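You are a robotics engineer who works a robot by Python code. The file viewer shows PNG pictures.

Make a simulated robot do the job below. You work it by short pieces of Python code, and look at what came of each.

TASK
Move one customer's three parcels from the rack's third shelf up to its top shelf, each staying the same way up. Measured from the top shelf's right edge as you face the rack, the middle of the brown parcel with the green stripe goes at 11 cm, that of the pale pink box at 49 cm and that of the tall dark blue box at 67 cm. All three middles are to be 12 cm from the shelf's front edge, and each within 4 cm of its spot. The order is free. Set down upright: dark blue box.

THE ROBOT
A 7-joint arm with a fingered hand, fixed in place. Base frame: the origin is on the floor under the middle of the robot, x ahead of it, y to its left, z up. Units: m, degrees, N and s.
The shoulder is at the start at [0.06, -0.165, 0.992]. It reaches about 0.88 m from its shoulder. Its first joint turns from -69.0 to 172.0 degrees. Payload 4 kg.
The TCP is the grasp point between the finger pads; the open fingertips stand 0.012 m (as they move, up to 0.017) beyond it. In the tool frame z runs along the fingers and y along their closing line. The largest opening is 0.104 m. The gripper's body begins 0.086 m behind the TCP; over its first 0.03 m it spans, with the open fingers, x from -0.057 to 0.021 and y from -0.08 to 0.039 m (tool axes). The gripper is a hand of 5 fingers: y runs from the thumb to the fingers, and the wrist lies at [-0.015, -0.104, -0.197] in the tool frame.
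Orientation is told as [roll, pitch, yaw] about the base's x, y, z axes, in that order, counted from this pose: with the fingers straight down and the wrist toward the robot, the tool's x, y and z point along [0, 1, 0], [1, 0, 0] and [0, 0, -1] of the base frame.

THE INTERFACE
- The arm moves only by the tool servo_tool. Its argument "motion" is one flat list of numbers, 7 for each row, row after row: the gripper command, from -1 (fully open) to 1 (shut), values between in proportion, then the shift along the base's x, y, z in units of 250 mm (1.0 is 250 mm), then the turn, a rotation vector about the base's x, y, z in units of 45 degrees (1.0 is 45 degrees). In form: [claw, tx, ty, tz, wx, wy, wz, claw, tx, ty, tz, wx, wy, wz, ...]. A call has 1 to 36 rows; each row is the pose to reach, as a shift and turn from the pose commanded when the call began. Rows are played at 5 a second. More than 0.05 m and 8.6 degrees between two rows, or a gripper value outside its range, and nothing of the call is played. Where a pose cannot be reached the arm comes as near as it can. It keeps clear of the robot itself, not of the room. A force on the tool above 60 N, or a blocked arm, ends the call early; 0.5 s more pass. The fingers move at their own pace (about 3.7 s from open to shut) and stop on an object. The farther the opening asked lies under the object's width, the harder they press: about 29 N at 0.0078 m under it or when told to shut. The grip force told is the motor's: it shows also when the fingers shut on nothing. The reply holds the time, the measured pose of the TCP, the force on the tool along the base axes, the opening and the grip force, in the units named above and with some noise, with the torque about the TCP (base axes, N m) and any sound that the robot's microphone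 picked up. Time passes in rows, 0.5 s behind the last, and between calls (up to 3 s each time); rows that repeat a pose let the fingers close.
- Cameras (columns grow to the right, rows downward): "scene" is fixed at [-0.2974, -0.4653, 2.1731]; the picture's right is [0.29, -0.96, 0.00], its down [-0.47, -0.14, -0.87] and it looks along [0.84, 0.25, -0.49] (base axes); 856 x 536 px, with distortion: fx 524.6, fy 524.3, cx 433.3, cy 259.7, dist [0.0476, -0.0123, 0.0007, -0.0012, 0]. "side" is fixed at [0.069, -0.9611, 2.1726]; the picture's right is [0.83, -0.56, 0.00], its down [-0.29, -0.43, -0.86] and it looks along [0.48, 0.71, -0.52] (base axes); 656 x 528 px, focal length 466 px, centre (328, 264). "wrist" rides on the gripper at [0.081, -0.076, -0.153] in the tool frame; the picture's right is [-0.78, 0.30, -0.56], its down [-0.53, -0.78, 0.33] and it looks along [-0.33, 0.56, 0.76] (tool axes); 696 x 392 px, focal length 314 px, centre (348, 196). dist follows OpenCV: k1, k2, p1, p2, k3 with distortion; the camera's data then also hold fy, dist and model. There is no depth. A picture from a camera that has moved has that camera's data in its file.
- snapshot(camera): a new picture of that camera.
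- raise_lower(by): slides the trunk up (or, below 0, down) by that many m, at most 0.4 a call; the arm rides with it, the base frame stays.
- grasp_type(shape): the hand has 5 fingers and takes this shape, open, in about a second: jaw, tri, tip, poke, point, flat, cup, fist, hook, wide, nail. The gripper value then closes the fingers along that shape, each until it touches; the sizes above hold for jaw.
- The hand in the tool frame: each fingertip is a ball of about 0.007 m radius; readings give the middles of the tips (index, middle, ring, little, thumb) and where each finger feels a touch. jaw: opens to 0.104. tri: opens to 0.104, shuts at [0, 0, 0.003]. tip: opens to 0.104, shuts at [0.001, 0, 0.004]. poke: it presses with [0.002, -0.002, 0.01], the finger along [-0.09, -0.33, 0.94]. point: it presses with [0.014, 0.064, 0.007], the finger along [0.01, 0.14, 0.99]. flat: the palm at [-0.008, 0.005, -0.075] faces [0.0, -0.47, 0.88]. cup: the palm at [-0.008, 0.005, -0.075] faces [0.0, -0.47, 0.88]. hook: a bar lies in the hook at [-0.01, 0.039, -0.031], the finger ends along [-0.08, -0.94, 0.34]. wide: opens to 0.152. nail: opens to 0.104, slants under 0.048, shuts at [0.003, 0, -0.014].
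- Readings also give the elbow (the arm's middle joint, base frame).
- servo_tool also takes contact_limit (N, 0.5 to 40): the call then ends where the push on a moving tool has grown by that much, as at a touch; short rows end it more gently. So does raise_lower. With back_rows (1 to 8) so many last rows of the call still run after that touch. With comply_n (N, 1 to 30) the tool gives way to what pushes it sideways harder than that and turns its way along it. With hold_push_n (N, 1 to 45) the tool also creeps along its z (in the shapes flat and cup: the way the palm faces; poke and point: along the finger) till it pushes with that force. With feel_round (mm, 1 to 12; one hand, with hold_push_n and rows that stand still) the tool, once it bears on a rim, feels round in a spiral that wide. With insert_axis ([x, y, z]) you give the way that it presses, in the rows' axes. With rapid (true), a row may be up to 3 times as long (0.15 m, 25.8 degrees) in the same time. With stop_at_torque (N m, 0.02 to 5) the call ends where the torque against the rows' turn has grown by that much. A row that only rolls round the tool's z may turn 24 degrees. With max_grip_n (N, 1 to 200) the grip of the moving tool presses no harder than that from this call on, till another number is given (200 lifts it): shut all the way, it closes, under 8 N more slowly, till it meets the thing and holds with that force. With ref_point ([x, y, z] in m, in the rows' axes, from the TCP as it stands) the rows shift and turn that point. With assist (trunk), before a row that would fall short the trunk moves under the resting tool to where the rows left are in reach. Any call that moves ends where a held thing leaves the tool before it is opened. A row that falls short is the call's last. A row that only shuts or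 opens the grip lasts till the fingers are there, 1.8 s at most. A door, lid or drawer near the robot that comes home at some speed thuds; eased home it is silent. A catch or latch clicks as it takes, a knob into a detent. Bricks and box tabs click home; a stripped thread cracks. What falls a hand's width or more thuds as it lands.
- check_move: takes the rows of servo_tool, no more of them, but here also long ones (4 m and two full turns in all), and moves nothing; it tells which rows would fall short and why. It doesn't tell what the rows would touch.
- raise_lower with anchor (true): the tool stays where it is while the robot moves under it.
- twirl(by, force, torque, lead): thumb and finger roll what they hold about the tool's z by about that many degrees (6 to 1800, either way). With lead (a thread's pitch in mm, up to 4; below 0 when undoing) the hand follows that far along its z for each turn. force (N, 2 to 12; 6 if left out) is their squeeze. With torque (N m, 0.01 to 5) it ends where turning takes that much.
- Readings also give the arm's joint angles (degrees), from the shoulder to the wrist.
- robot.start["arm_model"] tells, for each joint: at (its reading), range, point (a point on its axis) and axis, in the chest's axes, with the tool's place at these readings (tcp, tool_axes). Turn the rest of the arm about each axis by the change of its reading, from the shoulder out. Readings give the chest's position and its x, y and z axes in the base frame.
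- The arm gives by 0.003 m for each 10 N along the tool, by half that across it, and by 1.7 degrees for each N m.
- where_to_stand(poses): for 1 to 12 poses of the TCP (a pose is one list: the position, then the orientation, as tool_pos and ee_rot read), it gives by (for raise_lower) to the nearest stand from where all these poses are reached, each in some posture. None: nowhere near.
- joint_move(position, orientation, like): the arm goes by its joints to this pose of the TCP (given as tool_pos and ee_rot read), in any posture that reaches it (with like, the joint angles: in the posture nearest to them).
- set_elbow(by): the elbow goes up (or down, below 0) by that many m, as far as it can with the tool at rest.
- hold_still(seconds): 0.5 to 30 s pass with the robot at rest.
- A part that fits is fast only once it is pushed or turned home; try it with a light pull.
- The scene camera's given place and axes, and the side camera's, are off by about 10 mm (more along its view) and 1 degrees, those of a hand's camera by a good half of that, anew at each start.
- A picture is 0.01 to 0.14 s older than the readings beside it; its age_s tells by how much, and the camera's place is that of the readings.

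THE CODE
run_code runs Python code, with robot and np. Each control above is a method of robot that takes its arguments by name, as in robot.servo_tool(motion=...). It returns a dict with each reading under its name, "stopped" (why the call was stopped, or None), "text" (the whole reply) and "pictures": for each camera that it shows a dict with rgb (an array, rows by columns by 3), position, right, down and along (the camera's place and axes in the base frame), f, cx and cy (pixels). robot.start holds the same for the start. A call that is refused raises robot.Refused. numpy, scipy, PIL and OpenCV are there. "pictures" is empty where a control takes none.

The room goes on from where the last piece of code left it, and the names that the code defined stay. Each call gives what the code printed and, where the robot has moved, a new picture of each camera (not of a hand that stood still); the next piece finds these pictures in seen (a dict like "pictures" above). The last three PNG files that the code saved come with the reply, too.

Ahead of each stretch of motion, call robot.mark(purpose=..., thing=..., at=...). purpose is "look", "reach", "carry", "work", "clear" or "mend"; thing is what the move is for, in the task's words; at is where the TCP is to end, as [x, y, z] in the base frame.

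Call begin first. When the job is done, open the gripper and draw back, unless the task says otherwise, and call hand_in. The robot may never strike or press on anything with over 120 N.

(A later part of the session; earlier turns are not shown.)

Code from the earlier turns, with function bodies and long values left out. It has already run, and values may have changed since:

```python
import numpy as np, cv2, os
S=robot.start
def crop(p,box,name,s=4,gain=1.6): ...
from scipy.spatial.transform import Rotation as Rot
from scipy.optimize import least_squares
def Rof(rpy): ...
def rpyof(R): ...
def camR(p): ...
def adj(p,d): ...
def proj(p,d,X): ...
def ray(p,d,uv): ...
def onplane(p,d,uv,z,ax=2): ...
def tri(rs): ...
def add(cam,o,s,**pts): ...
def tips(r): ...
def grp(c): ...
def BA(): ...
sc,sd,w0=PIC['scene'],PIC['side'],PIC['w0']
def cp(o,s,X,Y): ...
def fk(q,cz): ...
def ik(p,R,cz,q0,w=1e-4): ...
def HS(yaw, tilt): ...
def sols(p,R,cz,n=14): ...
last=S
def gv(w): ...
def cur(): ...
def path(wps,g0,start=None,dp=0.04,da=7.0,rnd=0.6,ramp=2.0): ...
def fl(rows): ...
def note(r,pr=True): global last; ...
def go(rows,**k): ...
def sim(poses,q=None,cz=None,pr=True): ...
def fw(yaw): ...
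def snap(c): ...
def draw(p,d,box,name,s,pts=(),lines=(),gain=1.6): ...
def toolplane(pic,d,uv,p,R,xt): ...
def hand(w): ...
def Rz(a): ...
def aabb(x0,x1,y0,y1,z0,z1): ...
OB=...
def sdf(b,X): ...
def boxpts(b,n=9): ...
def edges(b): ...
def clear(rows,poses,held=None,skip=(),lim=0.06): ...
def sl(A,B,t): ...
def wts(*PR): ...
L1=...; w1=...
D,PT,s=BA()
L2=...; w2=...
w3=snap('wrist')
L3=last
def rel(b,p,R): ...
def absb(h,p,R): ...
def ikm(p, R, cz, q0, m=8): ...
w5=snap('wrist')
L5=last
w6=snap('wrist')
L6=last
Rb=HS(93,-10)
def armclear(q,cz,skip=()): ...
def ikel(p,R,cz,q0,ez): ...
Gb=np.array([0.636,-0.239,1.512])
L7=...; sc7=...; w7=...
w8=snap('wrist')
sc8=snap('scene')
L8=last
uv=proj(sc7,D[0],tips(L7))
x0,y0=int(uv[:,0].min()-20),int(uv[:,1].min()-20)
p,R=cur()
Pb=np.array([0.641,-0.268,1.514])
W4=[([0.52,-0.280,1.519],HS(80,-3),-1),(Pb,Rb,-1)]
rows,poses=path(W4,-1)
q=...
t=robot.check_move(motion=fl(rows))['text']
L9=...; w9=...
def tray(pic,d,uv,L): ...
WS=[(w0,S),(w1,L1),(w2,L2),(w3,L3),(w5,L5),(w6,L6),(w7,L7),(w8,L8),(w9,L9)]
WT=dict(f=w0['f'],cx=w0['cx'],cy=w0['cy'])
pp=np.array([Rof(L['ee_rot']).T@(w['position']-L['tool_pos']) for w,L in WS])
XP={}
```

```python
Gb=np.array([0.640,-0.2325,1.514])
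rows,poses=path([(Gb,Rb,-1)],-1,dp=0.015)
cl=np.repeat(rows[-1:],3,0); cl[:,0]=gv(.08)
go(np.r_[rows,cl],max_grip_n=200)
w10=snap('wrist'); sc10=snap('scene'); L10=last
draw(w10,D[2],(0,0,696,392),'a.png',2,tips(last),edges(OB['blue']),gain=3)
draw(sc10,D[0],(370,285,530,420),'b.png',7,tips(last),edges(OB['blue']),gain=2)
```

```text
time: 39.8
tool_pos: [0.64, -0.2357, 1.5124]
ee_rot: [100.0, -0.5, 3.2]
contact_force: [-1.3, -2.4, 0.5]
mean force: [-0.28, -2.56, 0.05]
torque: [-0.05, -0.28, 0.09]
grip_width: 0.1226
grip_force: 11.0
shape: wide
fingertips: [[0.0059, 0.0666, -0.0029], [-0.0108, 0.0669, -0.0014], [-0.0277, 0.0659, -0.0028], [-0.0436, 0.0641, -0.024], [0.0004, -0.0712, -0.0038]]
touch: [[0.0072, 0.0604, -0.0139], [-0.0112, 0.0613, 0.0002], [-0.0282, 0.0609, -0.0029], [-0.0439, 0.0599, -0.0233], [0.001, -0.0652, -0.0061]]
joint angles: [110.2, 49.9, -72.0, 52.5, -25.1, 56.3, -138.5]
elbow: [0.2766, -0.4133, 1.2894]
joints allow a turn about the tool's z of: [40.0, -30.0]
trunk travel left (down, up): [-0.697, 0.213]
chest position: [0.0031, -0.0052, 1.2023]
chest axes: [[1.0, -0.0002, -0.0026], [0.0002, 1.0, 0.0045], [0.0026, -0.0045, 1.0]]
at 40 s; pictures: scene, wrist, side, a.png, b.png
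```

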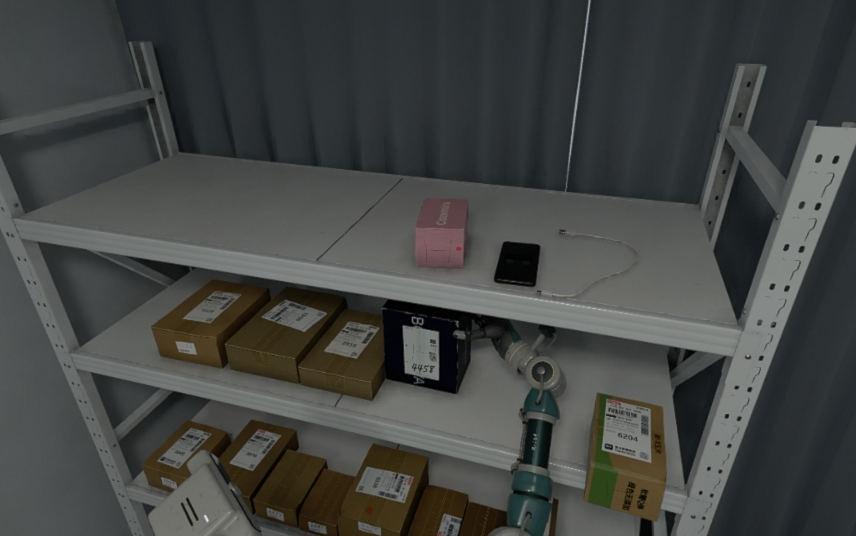

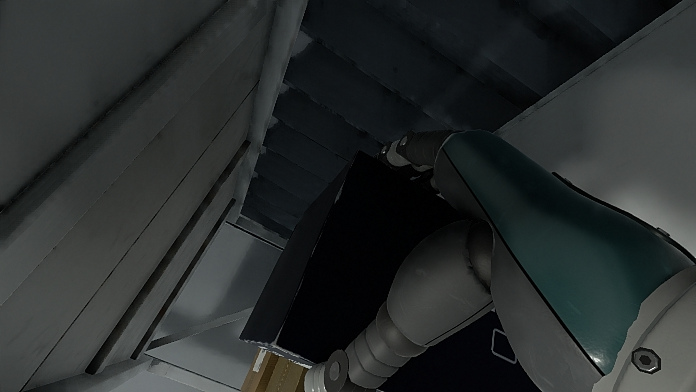

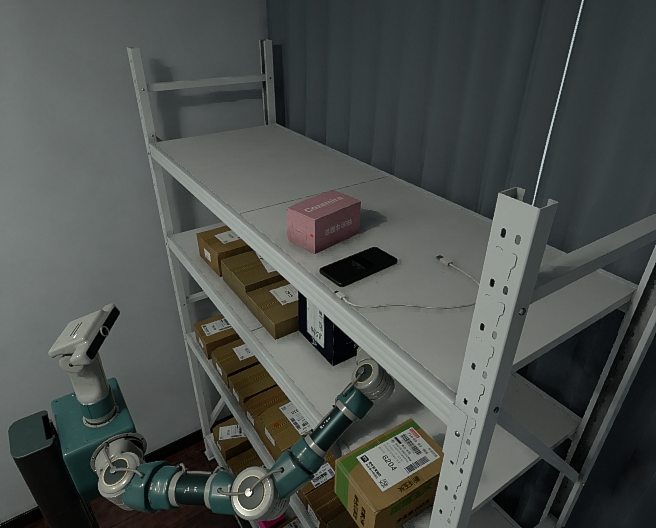

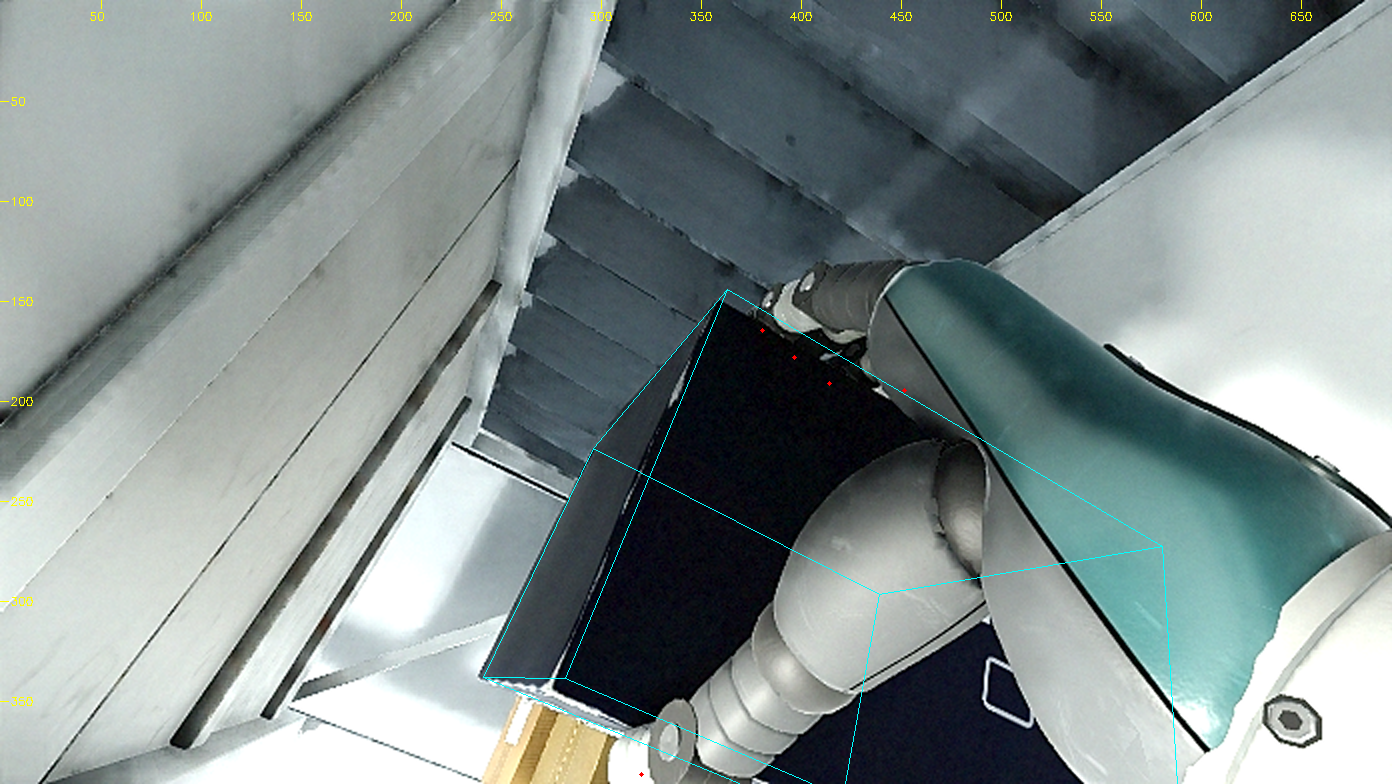

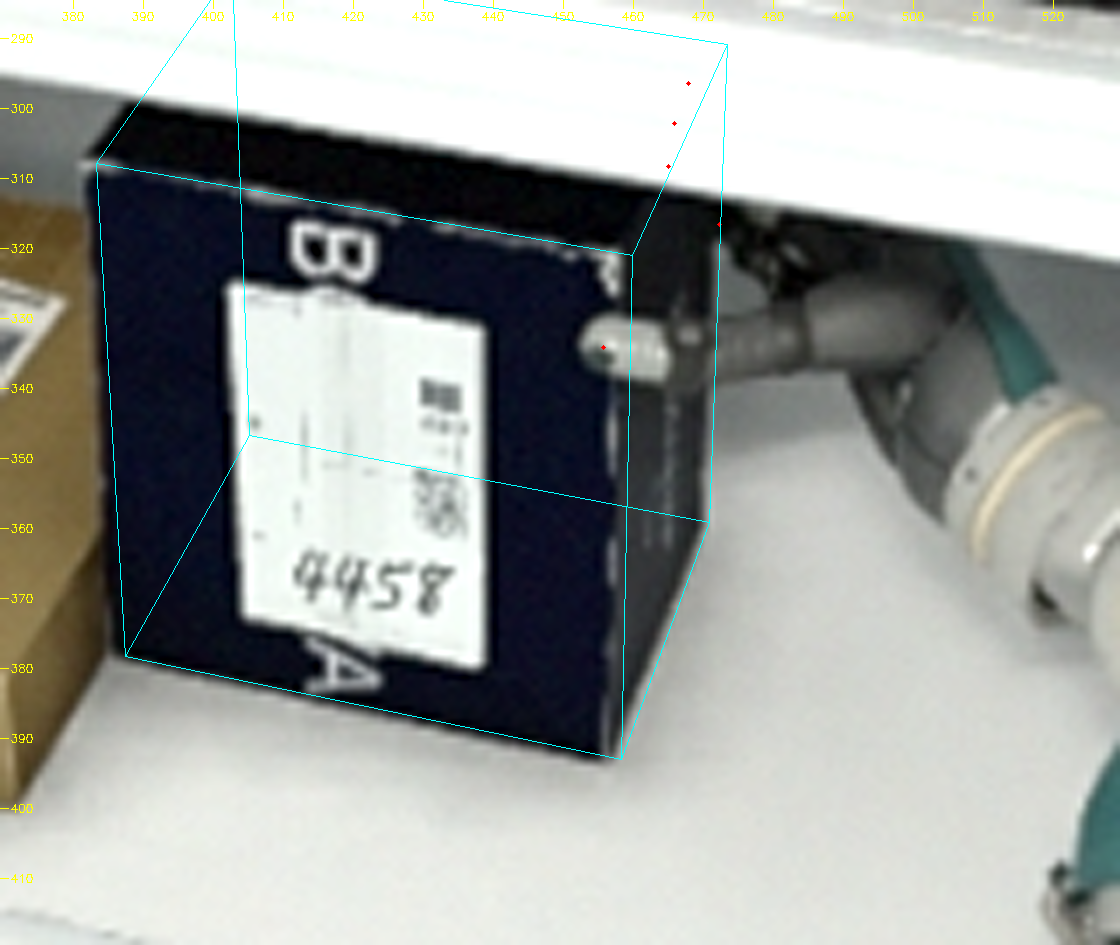

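```python
robot.mark(purpose="carry",thing="tall dark blue box",at=[0.535,-0.10,1.873])
rows=np.array([[1,0,-.002*t/.25,.012*t/.25,0,0,0] for t in (0.1,0.3,0.55,0.8,1,1,1)])
go(rows)
w11=snap('wrist'); sc11=snap('scene'); sd11=snap('side'); L11=last
draw(w11,D[2],(0,0,696,392),'a.png',2,tips(last),edges(OB['blue']),gain=3)
draw(sc11,D[0],(370,285,530,420),'b.png',7,tips(last),edges(OB['blue']),gain=2)
```

```text
time: 42.6
tool_pos: [0.6408, -0.2347, 1.5248]
ee_rot: [99.9, -0.2, 2.7]
contact_force: [0.9, -0.8, -4.0]
mean force: [0.18, 0.04, -5.35]
torque: [-0.25, -0.1, -0.06]
grip_width: 0.1182
grip_force: 28.9
shape: wide
fingertips: [[0.0061, 0.064, -0.0009], [-0.012, 0.0643, 0.0005], [-0.0282, 0.0651, -0.0025], [-0.0429, 0.0631, -0.0241], [-0.0013, -0.0726, -0.0048]]
touch: [[0.0064, 0.0578, -0.009], [-0.0127, 0.0579, 0.0008], [-0.0274, 0.0589, -0.0021], [-0.0436, 0.058, -0.0241], [-0.0007, -0.0681, -0.005]]
joint angles: [111.9, 49.1, -72.3, 51.2, -26.4, 56.8, -136.8]
elbow: [0.2769, -0.4106, 1.2975]
joints allow a turn about the tool's z of: [30.0, -30.0]
trunk travel left (down, up): [-0.697, 0.213]
chest position: [0.0036, -0.0052, 1.2027]
chest axes: [[1.0, -0.0001, -0.0034], [0.0001, 1.0, 0.004], [0.0034, -0.004, 1.0]]
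at 43 s; pictures: scene, wrist, side, a.png, b.png
```

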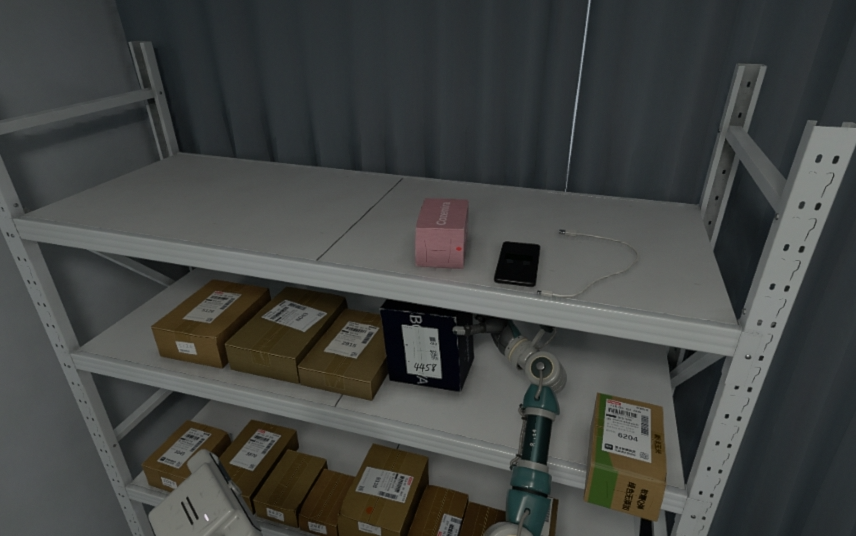

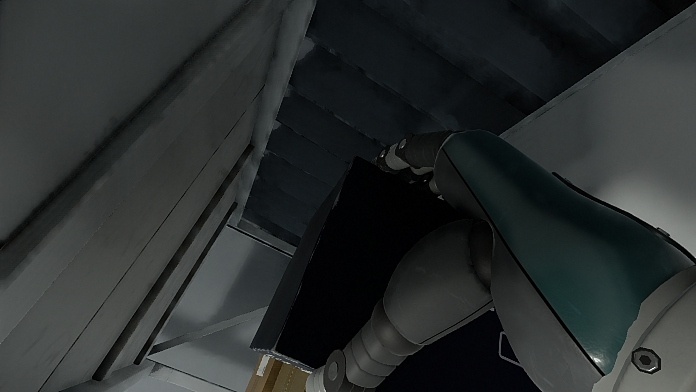

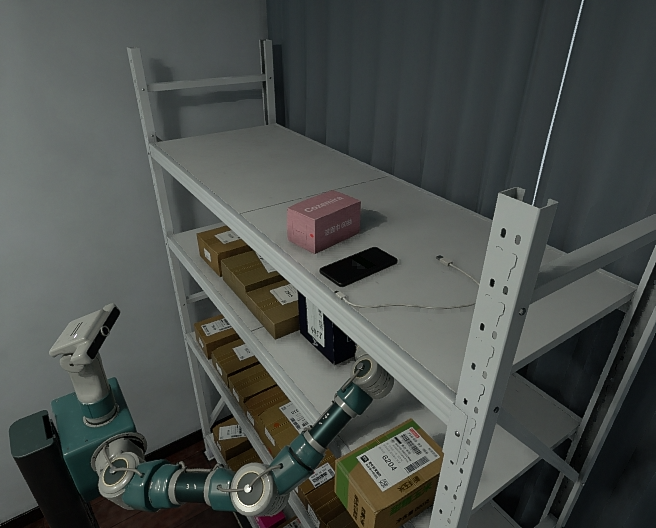

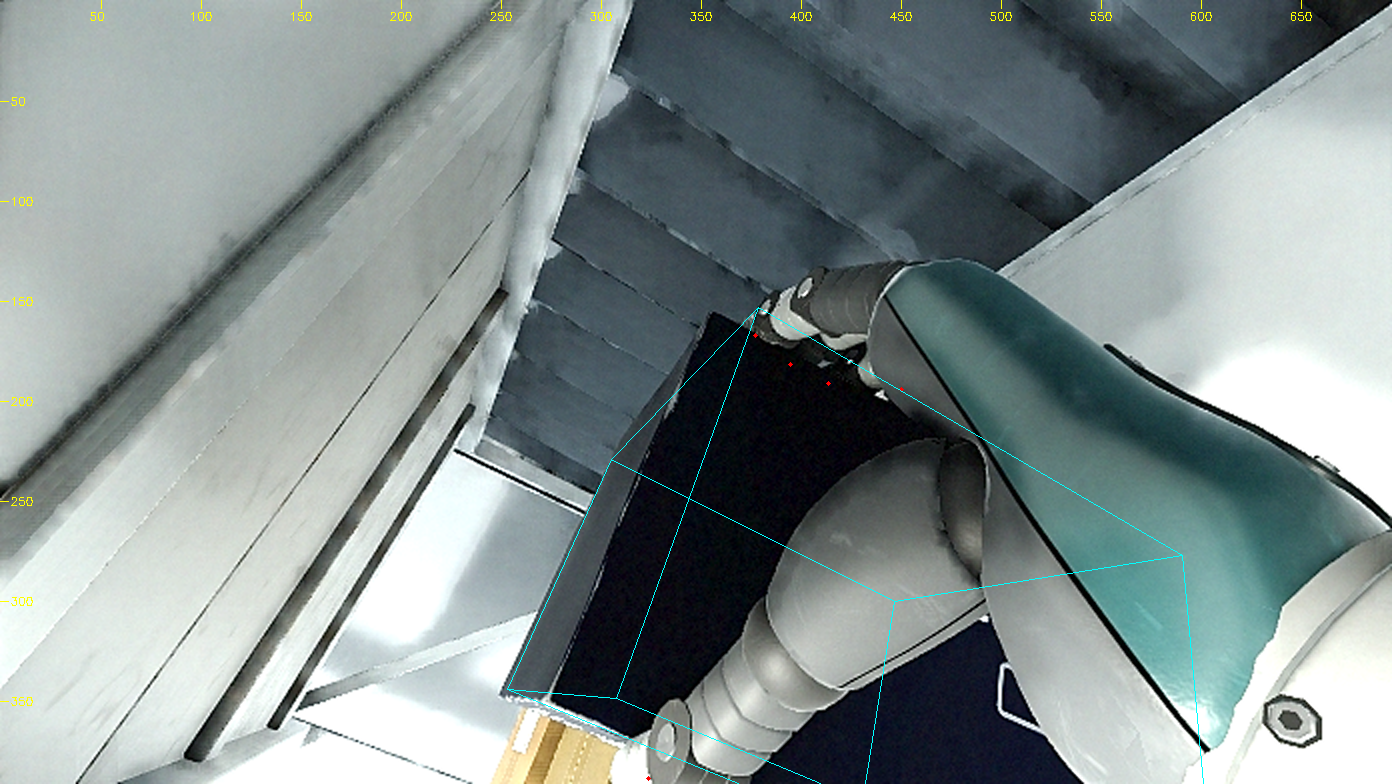

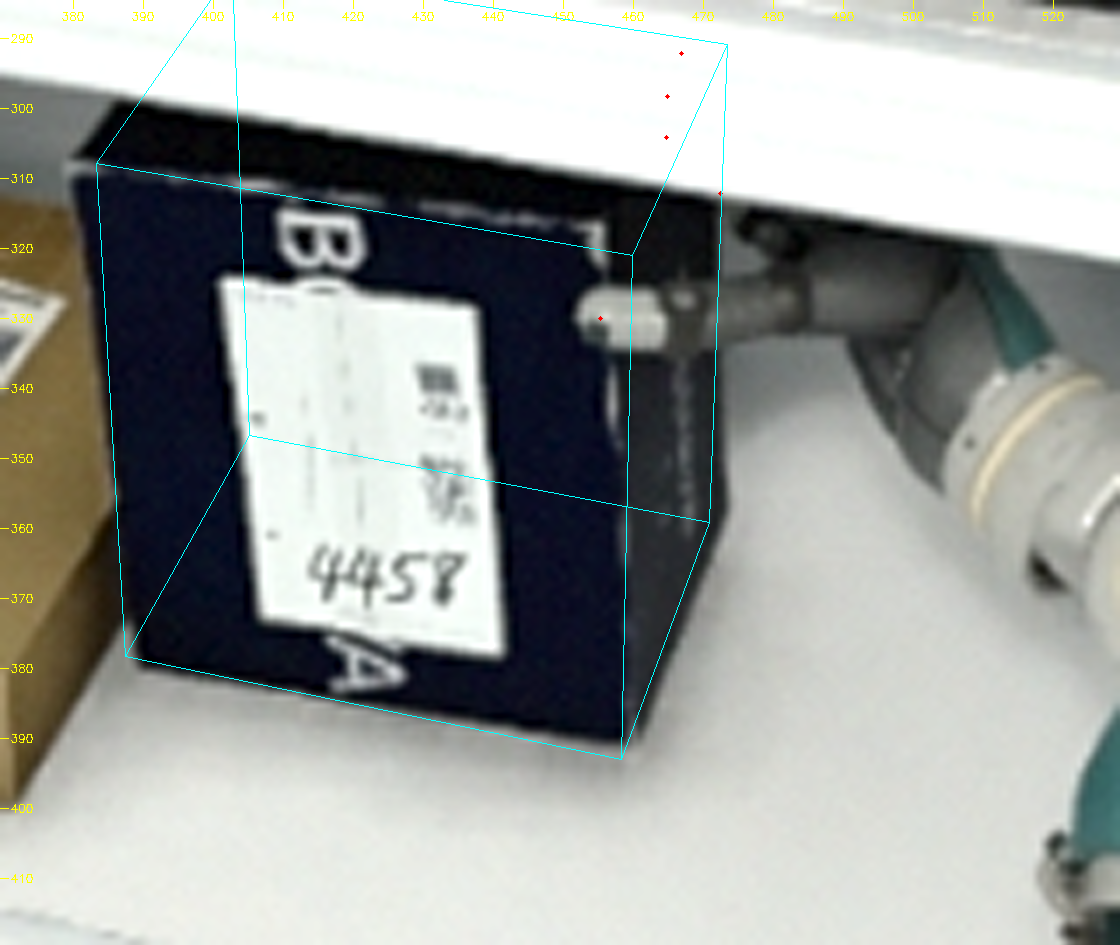

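```python
robot.mark(purpose="mend",thing="tall dark blue box",at=[0.630,-0.234,1.518])
rows=np.array([[1,0,-.011*t/.25,-.0115*t/.25,0,0,0] for t in (0.25,0.65,1)]+[[-1,0,-.011/.25,-.0115/.25,0,0,0]])
go(rows)
w12=snap('wrist'); sc12=snap('scene'); sd12=snap('side'); L12=last
draw(w12,D[2],(200,100,560,392),'a.png',4,tips(last),edges(OB['blue']),gain=4)
draw(sc12,D[0],(370,285,530,420),'b.png',7,tips(last),edges(OB['blue']),gain=2)
```

```text
time: 44.7
tool_pos: [0.6404, -0.2453, 1.5135]
ee_rot: [100.0, -0.1, 2.9]
contact_force: [0.2, 0.3, 0.3]
torque: [0.03, 0.02, -0.01]
grip_width: 0.1517
grip_force: 0.1
shape: wide
fingertips: [[0.0059, 0.0814, -0.0136], [-0.011, 0.0829, -0.0128], [-0.0269, 0.0842, -0.0163], [-0.0456, 0.077, -0.0374], [-0.0009, -0.0838, -0.0162]]
joint angles: [110.3, 50.1, -71.5, 50.8, -25.8, 58.0, -138.3]
elbow: [0.2741, -0.4136, 1.2893]
joints allow a turn about the tool's z of: [30.0, -30.0]
trunk travel left (down, up): [-0.697, 0.213]
chest position: [0.003, -0.0042, 1.2013]
chest axes: [[1.0, 0.0, -0.0028], [0.0, 1.0, 0.0036], [0.0028, -0.0036, 1.0]]
at 45 s; pictures: scene, wrist, side, a.png, b.png
```

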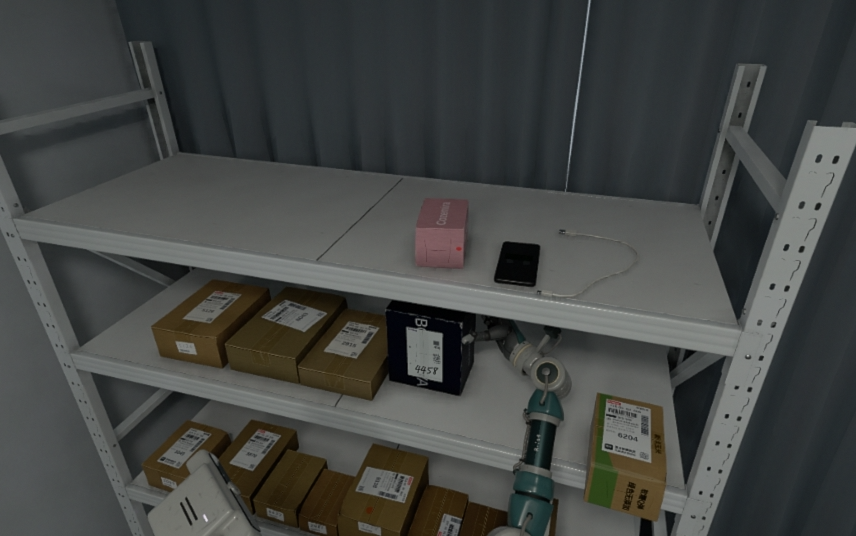

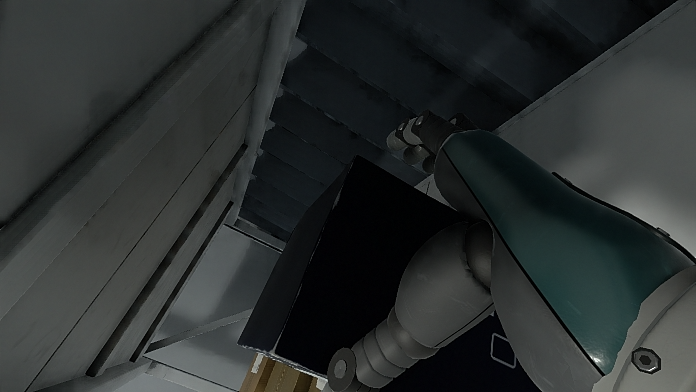

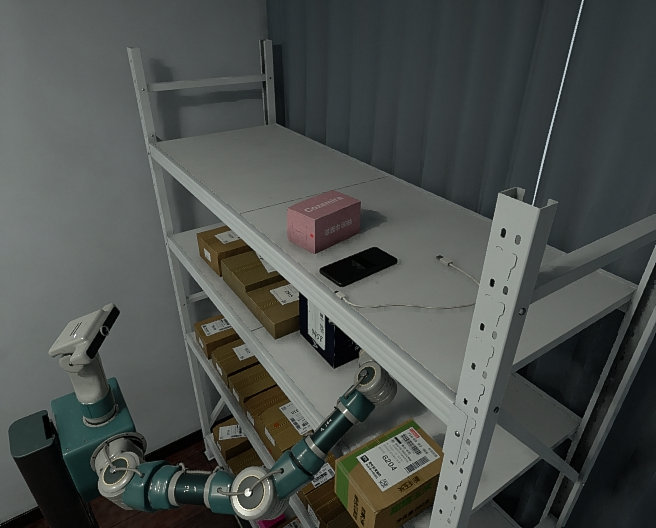

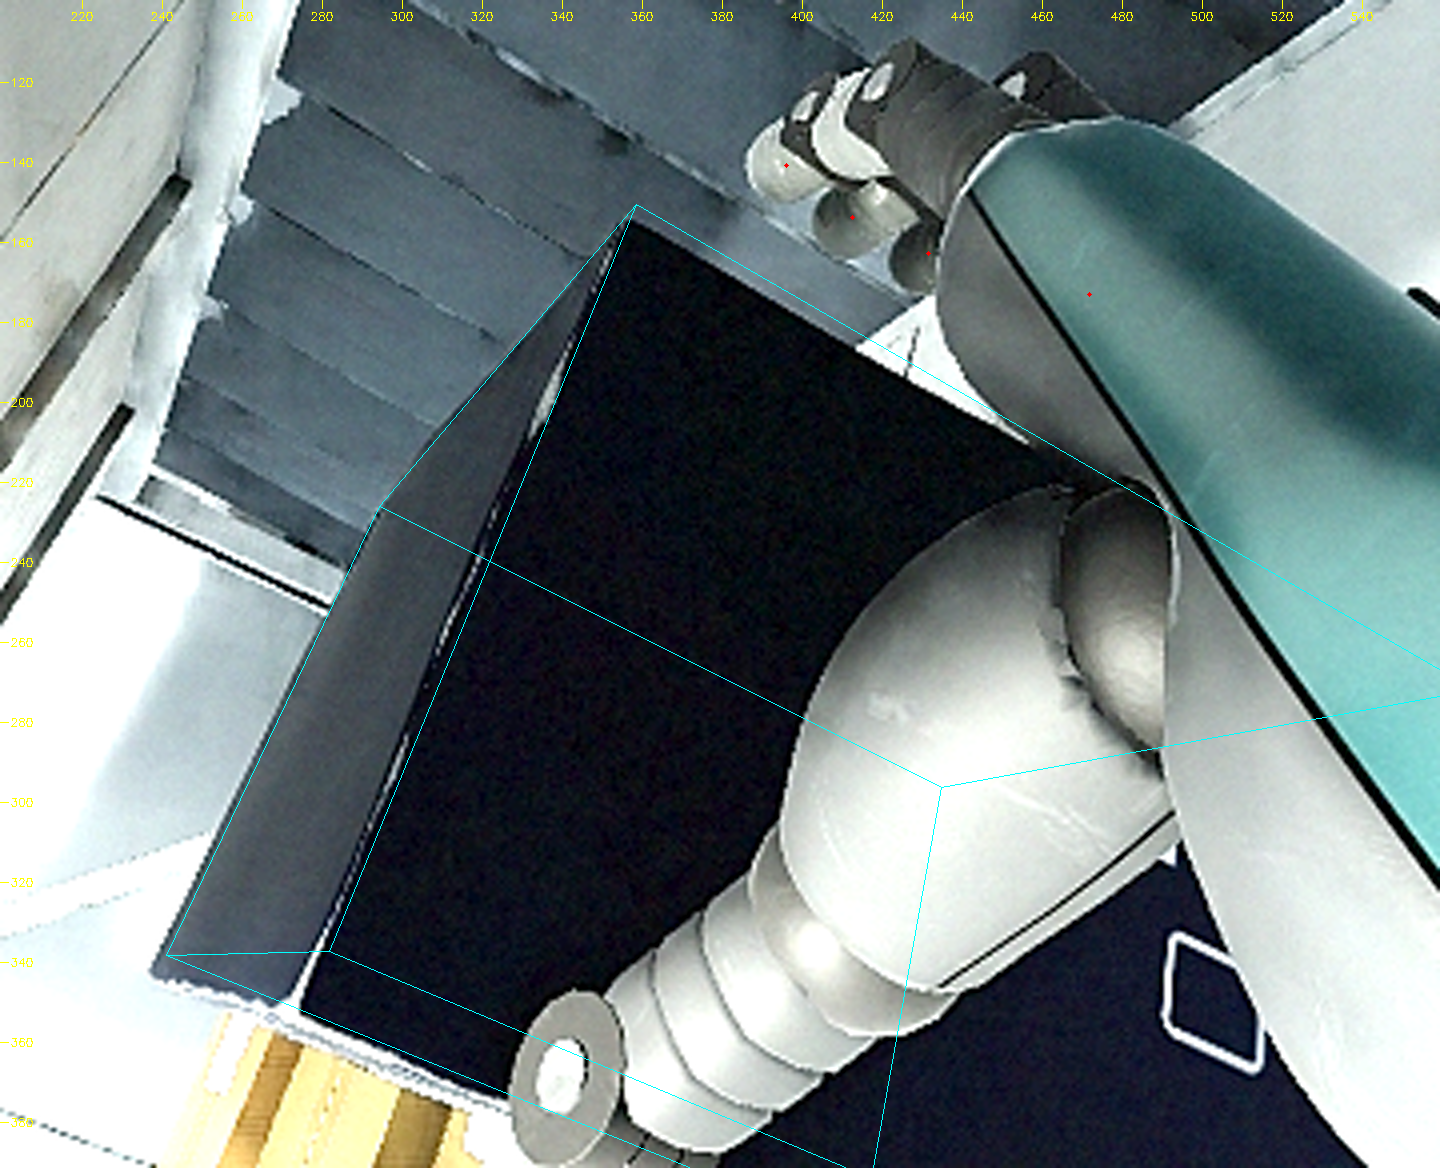

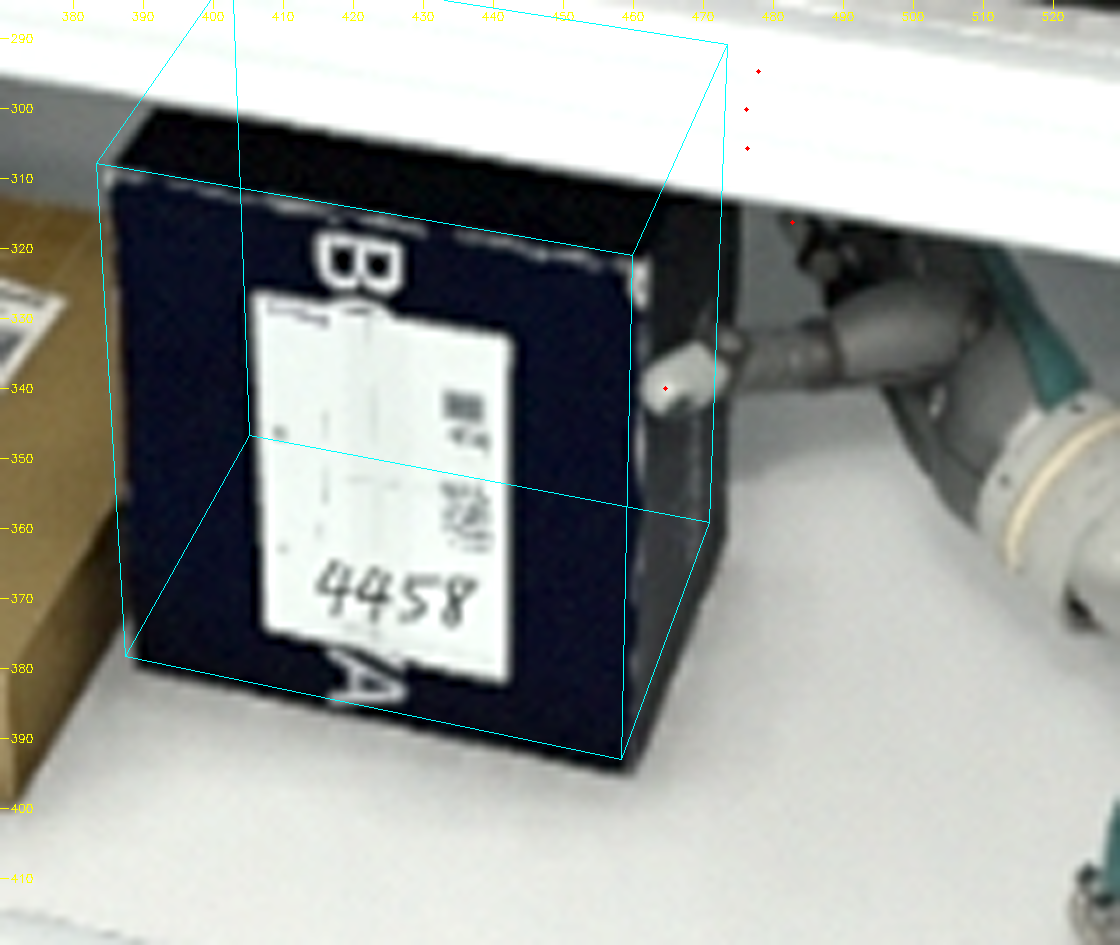

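```python
C0=np.array([.642,-.1635,1.44])
BM={'lTL':onplane(sc,D[0],cp((360,270),4,178,220),0.581,0),'lTR':PT['blTR'],'lBR':PT['blBR'],'lBL':PT['blBL'],'TFR':np.array([.5806,-.2468,1.5383]),'TBR':np.array([.7035,-.248,1.5375]),
    'TFL':tri([ray(w9,D[2],(476/2,677/2)),ray(w8,D[2],(551/2,372/2))]),'BFR':PT['bBFR']}
print(BM); BM={k:v-C0 for k,v in BM.items()}
def fitbox(M,obs,c0,Ri=np.eye(3),flat=False):
    def un(v): return (c0+np.r_[v[:2],0],Rot.from_rotvec([0,0,v[2]]).as_matrix()@Ri) if flat else (c0+v[:3],Rot.from_rotvec(v[3:]).as_matrix()@Ri)
    def f(v):
        c,R=un(v); return np.concatenate([(proj(pic,d,c+R@M[k])[0]-cp(o,s,*q))/sg for pic,d,o,s,sg,pts in obs for k,q in pts.items()])
    r=least_squares(f,np.zeros(3 if flat else 6),x_scale=.01); c,R=un(r.x); print('fit',c,Rot.from_matrix(R).as_euler('xyz',degrees=True),np.abs(r.fun).max().round(1)); return c,R
cb,Rbx=fitbox(BM,[(sc12,D[0],(370,285),7,.4,dict(lTL=(250,291),lTR=(514,337),lBR=(511,685),lBL=(264,630),BFR=(634,775))),(w12,D[2],(200,100),4,1.5,dict(TBR=(625,219),TFR=(295,1008),TFL=(150,973)))],C0,flat=True)
HB=np.array([.0615,.0845,.098]); OB['blue']=(cb,Rbx,HB)
def edgeinfo(p,R,b):
    h=rel(b,p,R)
    for n,sx,xs in (('thumb side',-1,[0]),('finger side',1,[.006,-.011,-.028,-.046])):
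        a=h[0]+h[1]@(np.array([sx,-1,1])*h[2]); u=h[1][:,2]; print(n,'top',a,[(a+u*(x-a[0])/u[0])[1:].round(4) for x in xs])
edgeinfo(*cur(),OB['blue'])
c11,R11=fitbox(BM,[(sc11,D[0],(370,285),7,.4,dict(lTL=(218,276),lTR=(479,305),lBR=(506,660),lBL=(259,620),BFR=(643,745))),(w11,D[2],(0,0),2,1.5,dict(TBR=(711,312),TFR=(548,705),TFL=(500,694)))],C0)
edgeinfo(np.array(L11['tool_pos']),Rof(L11['ee_rot']),(c11,R11,HB))
yb=Rot.from_matrix(Rbx).as_euler('xyz',degrees=True)[2]
Rb2=HS(90+yb+3,-14)
E=cb+Rbx@(np.array([1,-1,0])*HB); E[2]=1.518-0.021*np.sin(np.radians(14))
Gb2=E-Rb2@np.array([0,0.0715,-0.021]); print(Gb2); edgeinfo(Gb2,Rb2,OB['blue'])
q=sim([(Gb2,Rb2)]); print(armclear(q,1.202))
```

```text
{'lTL': array([ 0.581 , -0.1252,  1.5034]), 'lTR': array([ 0.5826, -0.2075,  1.5027]), 'lBR': array([ 0.5809, -0.2072,  1.3711]), 'lBL': array([ 0.5799, -0.126 ,  1.3724]), 'TFR': array([ 0.5806, -0.2468,  1.5383]), 'TBR': array([ 0.7035, -0.248 ,  1.5375]), 'TFL': array([ 0.5811, -0.0793,  1.5388]), 'BFR': array([ 0.5806, -0.2488,  1.343 ])}
fit [ 0.6356 -0.1695  1.44  ] [ 0.      0.     -0.2087] 2.5
thumb side top [ 0.0251 -0.0669 -0.0007] [array([-0.0669, -0.0051])]
finger side top [ 0.0261  0.0559 -0.0073] [array([ 0.0559, -0.0108]), array([ 0.0559, -0.0138]), array([ 0.0558, -0.0168]), array([ 0.0558, -0.02  ])]
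fit [ 0.6364 -0.1641  1.4458] [-4.5039  0.4008 -0.6345] 2.0
thumb side top [ 0.026  -0.0661  0.0023] [array([-0.0665, -0.0043])]
finger side top [ 0.0259  0.0566 -0.0049] [array([ 0.0563, -0.01  ]), array([ 0.0561, -0.0144]), array([ 0.0558, -0.0188]), array([ 0.0555, -0.0234])]
[ 0.6244 -0.2373  1.518 ]
thumb side top [ 0.0228 -0.0513 -0.0087] [array([-0.0513, -0.0144])]
finger side top [ 0.0243  0.0715 -0.0149] [array([ 0.0715, -0.0195]), array([ 0.0715, -0.0237]), array([ 0.0715, -0.028 ]), array([ 0.0715, -0.0325])]
[ 0.624 -0.237  1.518] [ 108.   54.  -70.   58.  -23.   52. -136.] el [ 0.26 -0.43  1.28] wr [ 0.53 -0.43  1.46] cam [ 0.56 -0.41  1.56] 0.0
('s3', np.float64(0.02))
at 45 s; pictures: none, as the robot has not moved
```

```python
Gb2=E-Rb2@np.array([0,0.070,-0.021])
robot.mark(purpose="mend",thing="tall dark blue box",at=[float(x) for x in Gb2])
rows,poses=path([(Gb2,Rb2,-1)],-1,dp=0.012)
cl=np.repeat(rows[-1:],3,0); cl[:,0]=1
go(np.r_[rows,cl])
w13=snap('wrist'); sc13=snap('scene'); L13=last
draw(w13,D[2],(200,100,560,392),'a.png',3,tips(last),edges(OB['blue']),gain=4)
draw(sc13,D[0],(370,285,530,420),'b.png',7,tips(last),edges(OB['blue']),gain=2)
```

```text
time: 49.1
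tool_pos: [0.6252, -0.2386, 1.5186]
ee_rot: [103.5, 0.3, 2.7]
contact_force: [-1.5, 1.2, -0.5]
mean force: [-1.1, -0.58, -0.04]
torque: [0.01, 0.11, -0.01]
grip_width: 0.1382
grip_force: 29.2
shape: wide
fingertips: [[0.0066, 0.0733, -0.0075], [-0.0124, 0.074, -0.0057], [-0.0268, 0.0749, -0.0104], [-0.0442, 0.0751, -0.0343], [0.0001, -0.0638, -0.0017]]
touch: [[0.0054, 0.0683, -0.0118], [-0.0124, 0.0691, -0.0064], [-0.0283, 0.0686, -0.0102], -, [-0.0019, -0.0582, -0.0054]]
joint angles: [109.5, 54.0, -72.3, 59.5, -23.0, 51.4, -135.6]
elbow: [0.2584, -0.4312, 1.2824]
joints allow a turn about the tool's z of: [40.0, -30.0]
trunk travel left (down, up): [-0.697, 0.213]
chest position: [0.0024, -0.0044, 1.2033]
chest axes: [[1.0, 0.0002, -0.0024], [-0.0001, 1.0, 0.0035], [0.0024, -0.0035, 1.0]]
at 49 s; pictures: scene, wrist, side, a.png, b.png
```

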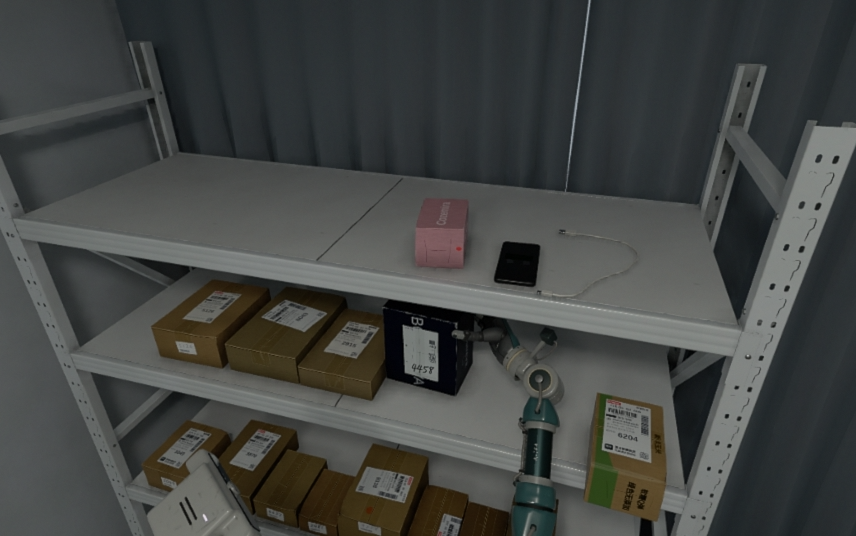

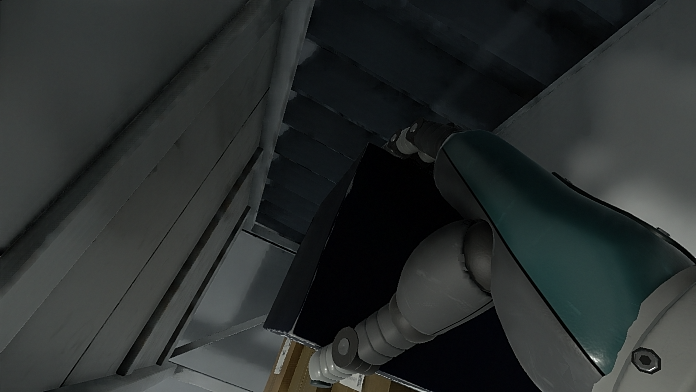

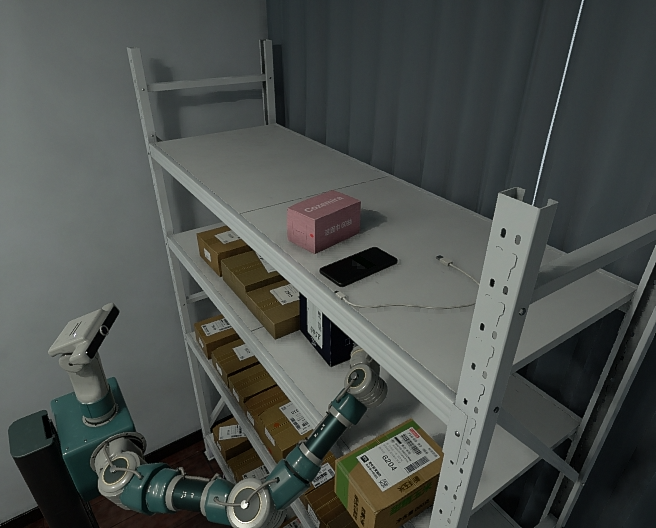

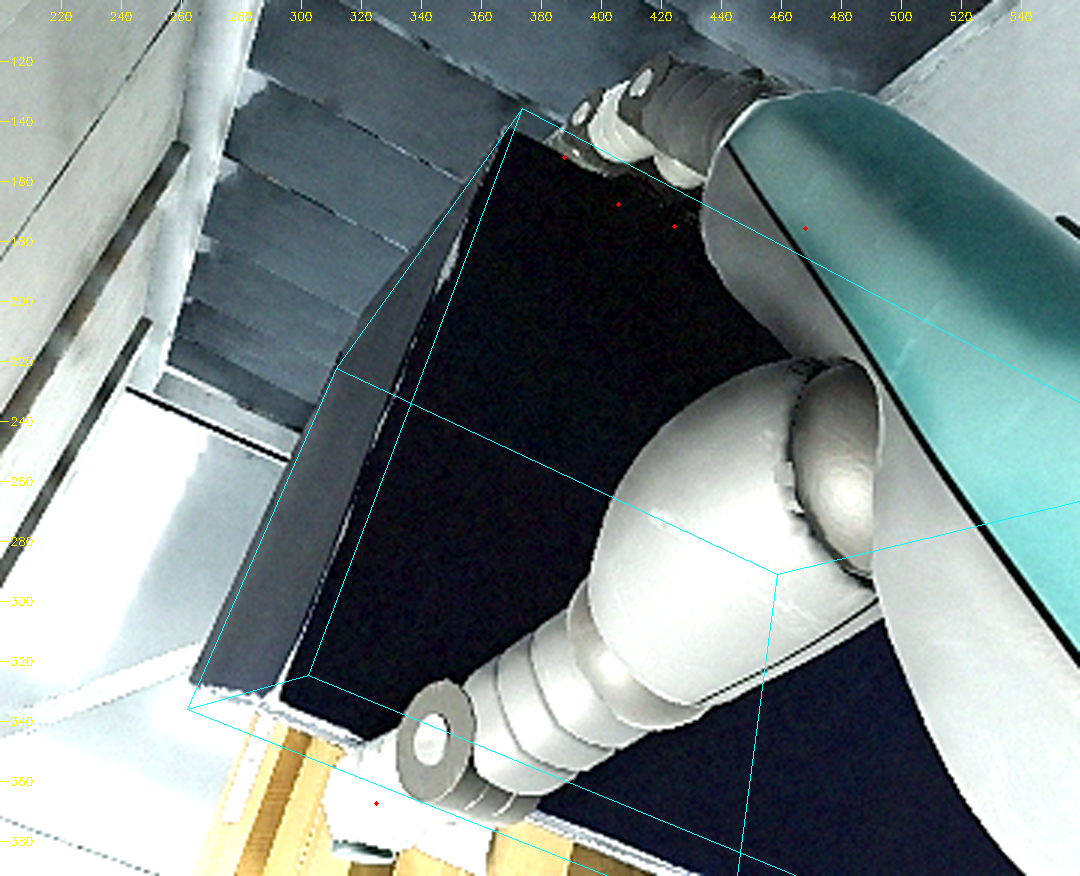

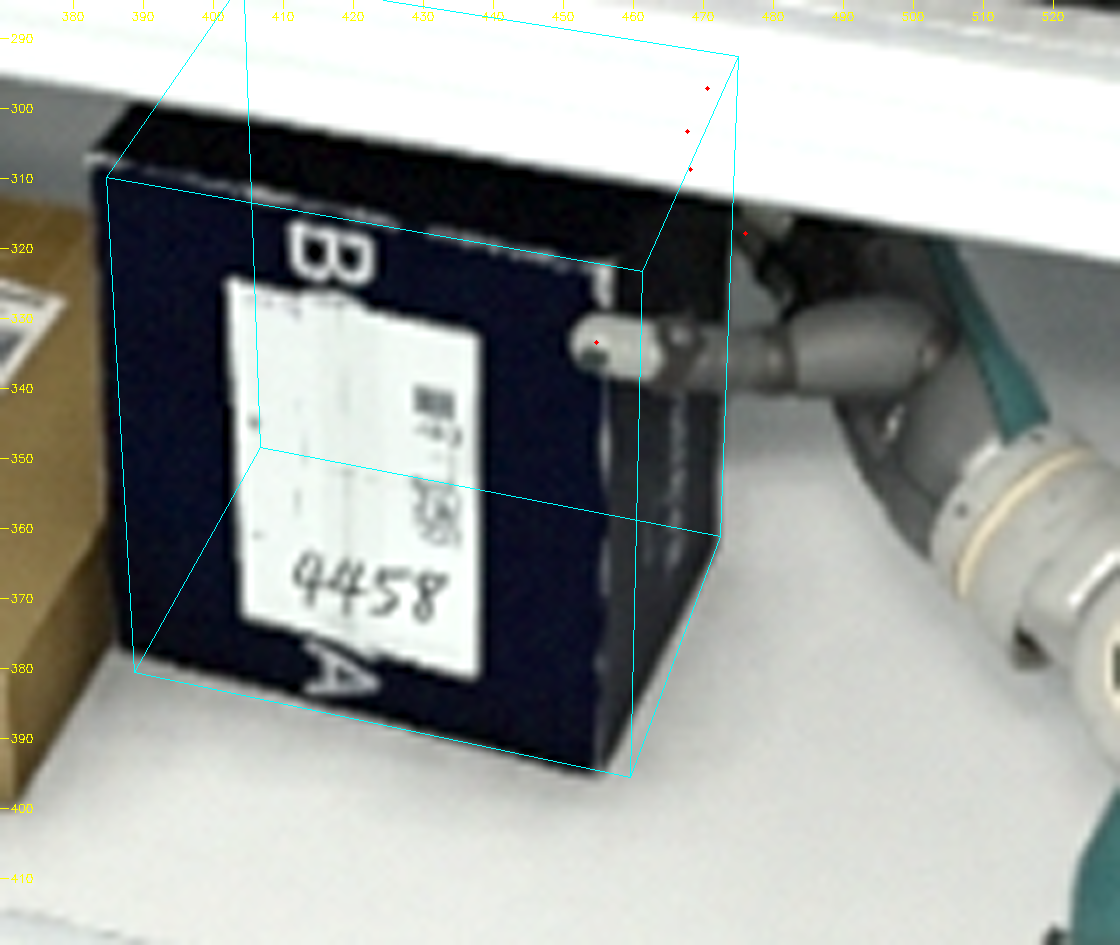

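```python
for lab,L,wq,sp,sq in [('L10',L10,(668/2,741/2),sc10,(690,335)),('L11',L11,(666/2,740/2),sc11,(682,299)),('L12',L12,cp((200,100),4,562,1076),sc12,(733,343)),('L13',L13,cp((200,100),3,431,738),sc13,(682,333))]:
    X=tri([tray(sp,D[0],cp((370,285),7,*sq),L),ray(WT,D[2],wq)]); tp=np.array(L['fingertips'][4]); X2=onplane(WT,D[2],wq,0.009,0)
    print(lab,X,X2,tp,np.linalg.norm((tp-X2)[1:]).round(4),np.degrees(np.arctan2(X2[1]-tp[1],tp[2]-X2[2])).round(0))
for lab,L,wq in [('0.12',L2,(334,367.5)),('pink',L3,(333,332.5)),('jaw',S,(334.5,336))]:
    tp=np.array(L['fingertips'][4]); X2=onplane(WT,D[2],wq,0.009,0); print(lab,X2,tp,np.linalg.norm((tp-X2)[1:]).round(4),np.degrees(np.arctan2(X2[1]-tp[1],tp[2]-X2[2])).round(0))
c13,R13=fitbox(BM,[(sc13,D[0],(370,285),7,.4,dict(lTL=(224,277),lTR=(482,334),lBR=(480,681),lBL=(241,617),BFR=(602,776))),(w13,D[2],(200,100),3,1.5,dict(TBR=(510,128),TFR=(276,698),TFL=(190,685)))],C0)
edgeinfo(*cur(),(c13,R13,HB))
```

```text
L10 [ 0.0103 -0.0665 -0.0276] [ 0.009  -0.0661 -0.0251] [ 0.0004 -0.0712 -0.0038] 0.0219 13.0
L11 [ 0.0098 -0.0665 -0.0263] [ 0.009  -0.066  -0.0242] [-0.0013 -0.0726 -0.0048] 0.0205 19.0
L12 [ 0.0092 -0.0659 -0.0313] [ 0.009  -0.0652 -0.0296] [-0.0009 -0.0838 -0.0162] 0.0229 54.0
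L13 [ 0.0076 -0.0559 -0.0247] [ 0.009  -0.0564 -0.0271] [ 0.0001 -0.0638 -0.0017] 0.0264 16.0
0.12 [ 0.009  -0.065  -0.0245] [ 0.0004 -0.067  -0.0027] 0.0218 5.0
pink [ 0.009  -0.0507 -0.0148] [ 0.0004 -0.0545  0.0029] 0.0181 12.0
jaw [ 0.009  -0.0523 -0.0171] [-0.0004 -0.0594  0.0021] 0.0205 20.0
fit [ 0.6359 -0.164   1.4407] [-0.3534  0.513  -3.6358] 1.5
thumb side top [ 0.0209 -0.0554  0.0022] [array([-0.0555, -0.0029])]
finger side top [ 0.0236  0.0668 -0.0111] [array([ 0.0668, -0.0154]), array([ 0.0667, -0.0196]), array([ 0.0666, -0.0238]), array([ 0.0665, -0.0282])]
at 49 s; pictures: none, as the robot has not moved
```

```python
robot.mark(purpose="carry",thing="tall dark blue box",at=[0.535,-0.10,1.876])
p,R=cur(); Hb=rel((c13,R13,HB),p,R)
R1=HS(93,-5.5); p1=np.array([0.612,-0.243,1.55])
rows,poses=path([(p+[0,-.006,.012],sl(R,R1,.4),1),(p1,R1,1)],1,dp=0.012,da=3.5,ramp=1.5); clear(rows,poses,Hb,skip=('blue',))
print(boxpts(absb(Hb,p1,R1))[:,2].min())
go(rows)
w14=snap('wrist'); sc14=snap('scene'); L14=last
draw(w14,D[2],(200,100,560,392),'a.png',3,tips(last),edges(absb(Hb,*cur())),gain=4)
draw(sc14,D[0],(370,285,530,420),'b.png',7,tips(last),edges(absb(Hb,*cur())),gain=2)
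```

```text
5 rows {'top': (0.0381, 4, 'cam0'), 'beam': (0.0403, 4, 'cam0'), 'brown': (0.0435, 0, 'wr0'), 'Hs3': (0.0057, 2), 'Hnb': (0.0188, 2)}
1.3527653402616129
time: 51.4
tool_pos: [0.6137, -0.2443, 1.5493]
ee_rot: [95.9, -0.5, 3.1]
contact_force: [0.6, -0.5, -4.1]
torque: [-0.12, -0.01, -0.1]
grip_width: 0.136
grip_force: 28.7
shape: wide
fingertips: [[0.0045, 0.0716, -0.0072], [-0.0119, 0.0735, -0.0056], [-0.0275, 0.0744, -0.0096], [-0.0446, 0.0759, -0.0359], [-0.0018, -0.0647, -0.0029]]
touch: [[0.0041, 0.067, -0.011], [-0.0124, 0.0676, -0.005], [-0.0299, 0.0669, -0.0276], -, [-0.0021, -0.0593, -0.0047]]
joint angles: [117.4, 49.7, -74.2, 49.7, -29.1, 62.1, -134.7]
elbow: [0.2675, -0.4093, 1.3144]
joints allow a turn about the tool's z of: [30.0, -30.0]
trunk travel left (down, up): [-0.697, 0.213]
chest position: [0.005, -0.0055, 1.2035]
chest axes: [[1.0, -0.0001, -0.0035], [0.0001, 1.0, 0.004], [0.0035, -0.004, 1.0]]
at 51 s; pictures: scene, wrist, side, a.png, b.png
```

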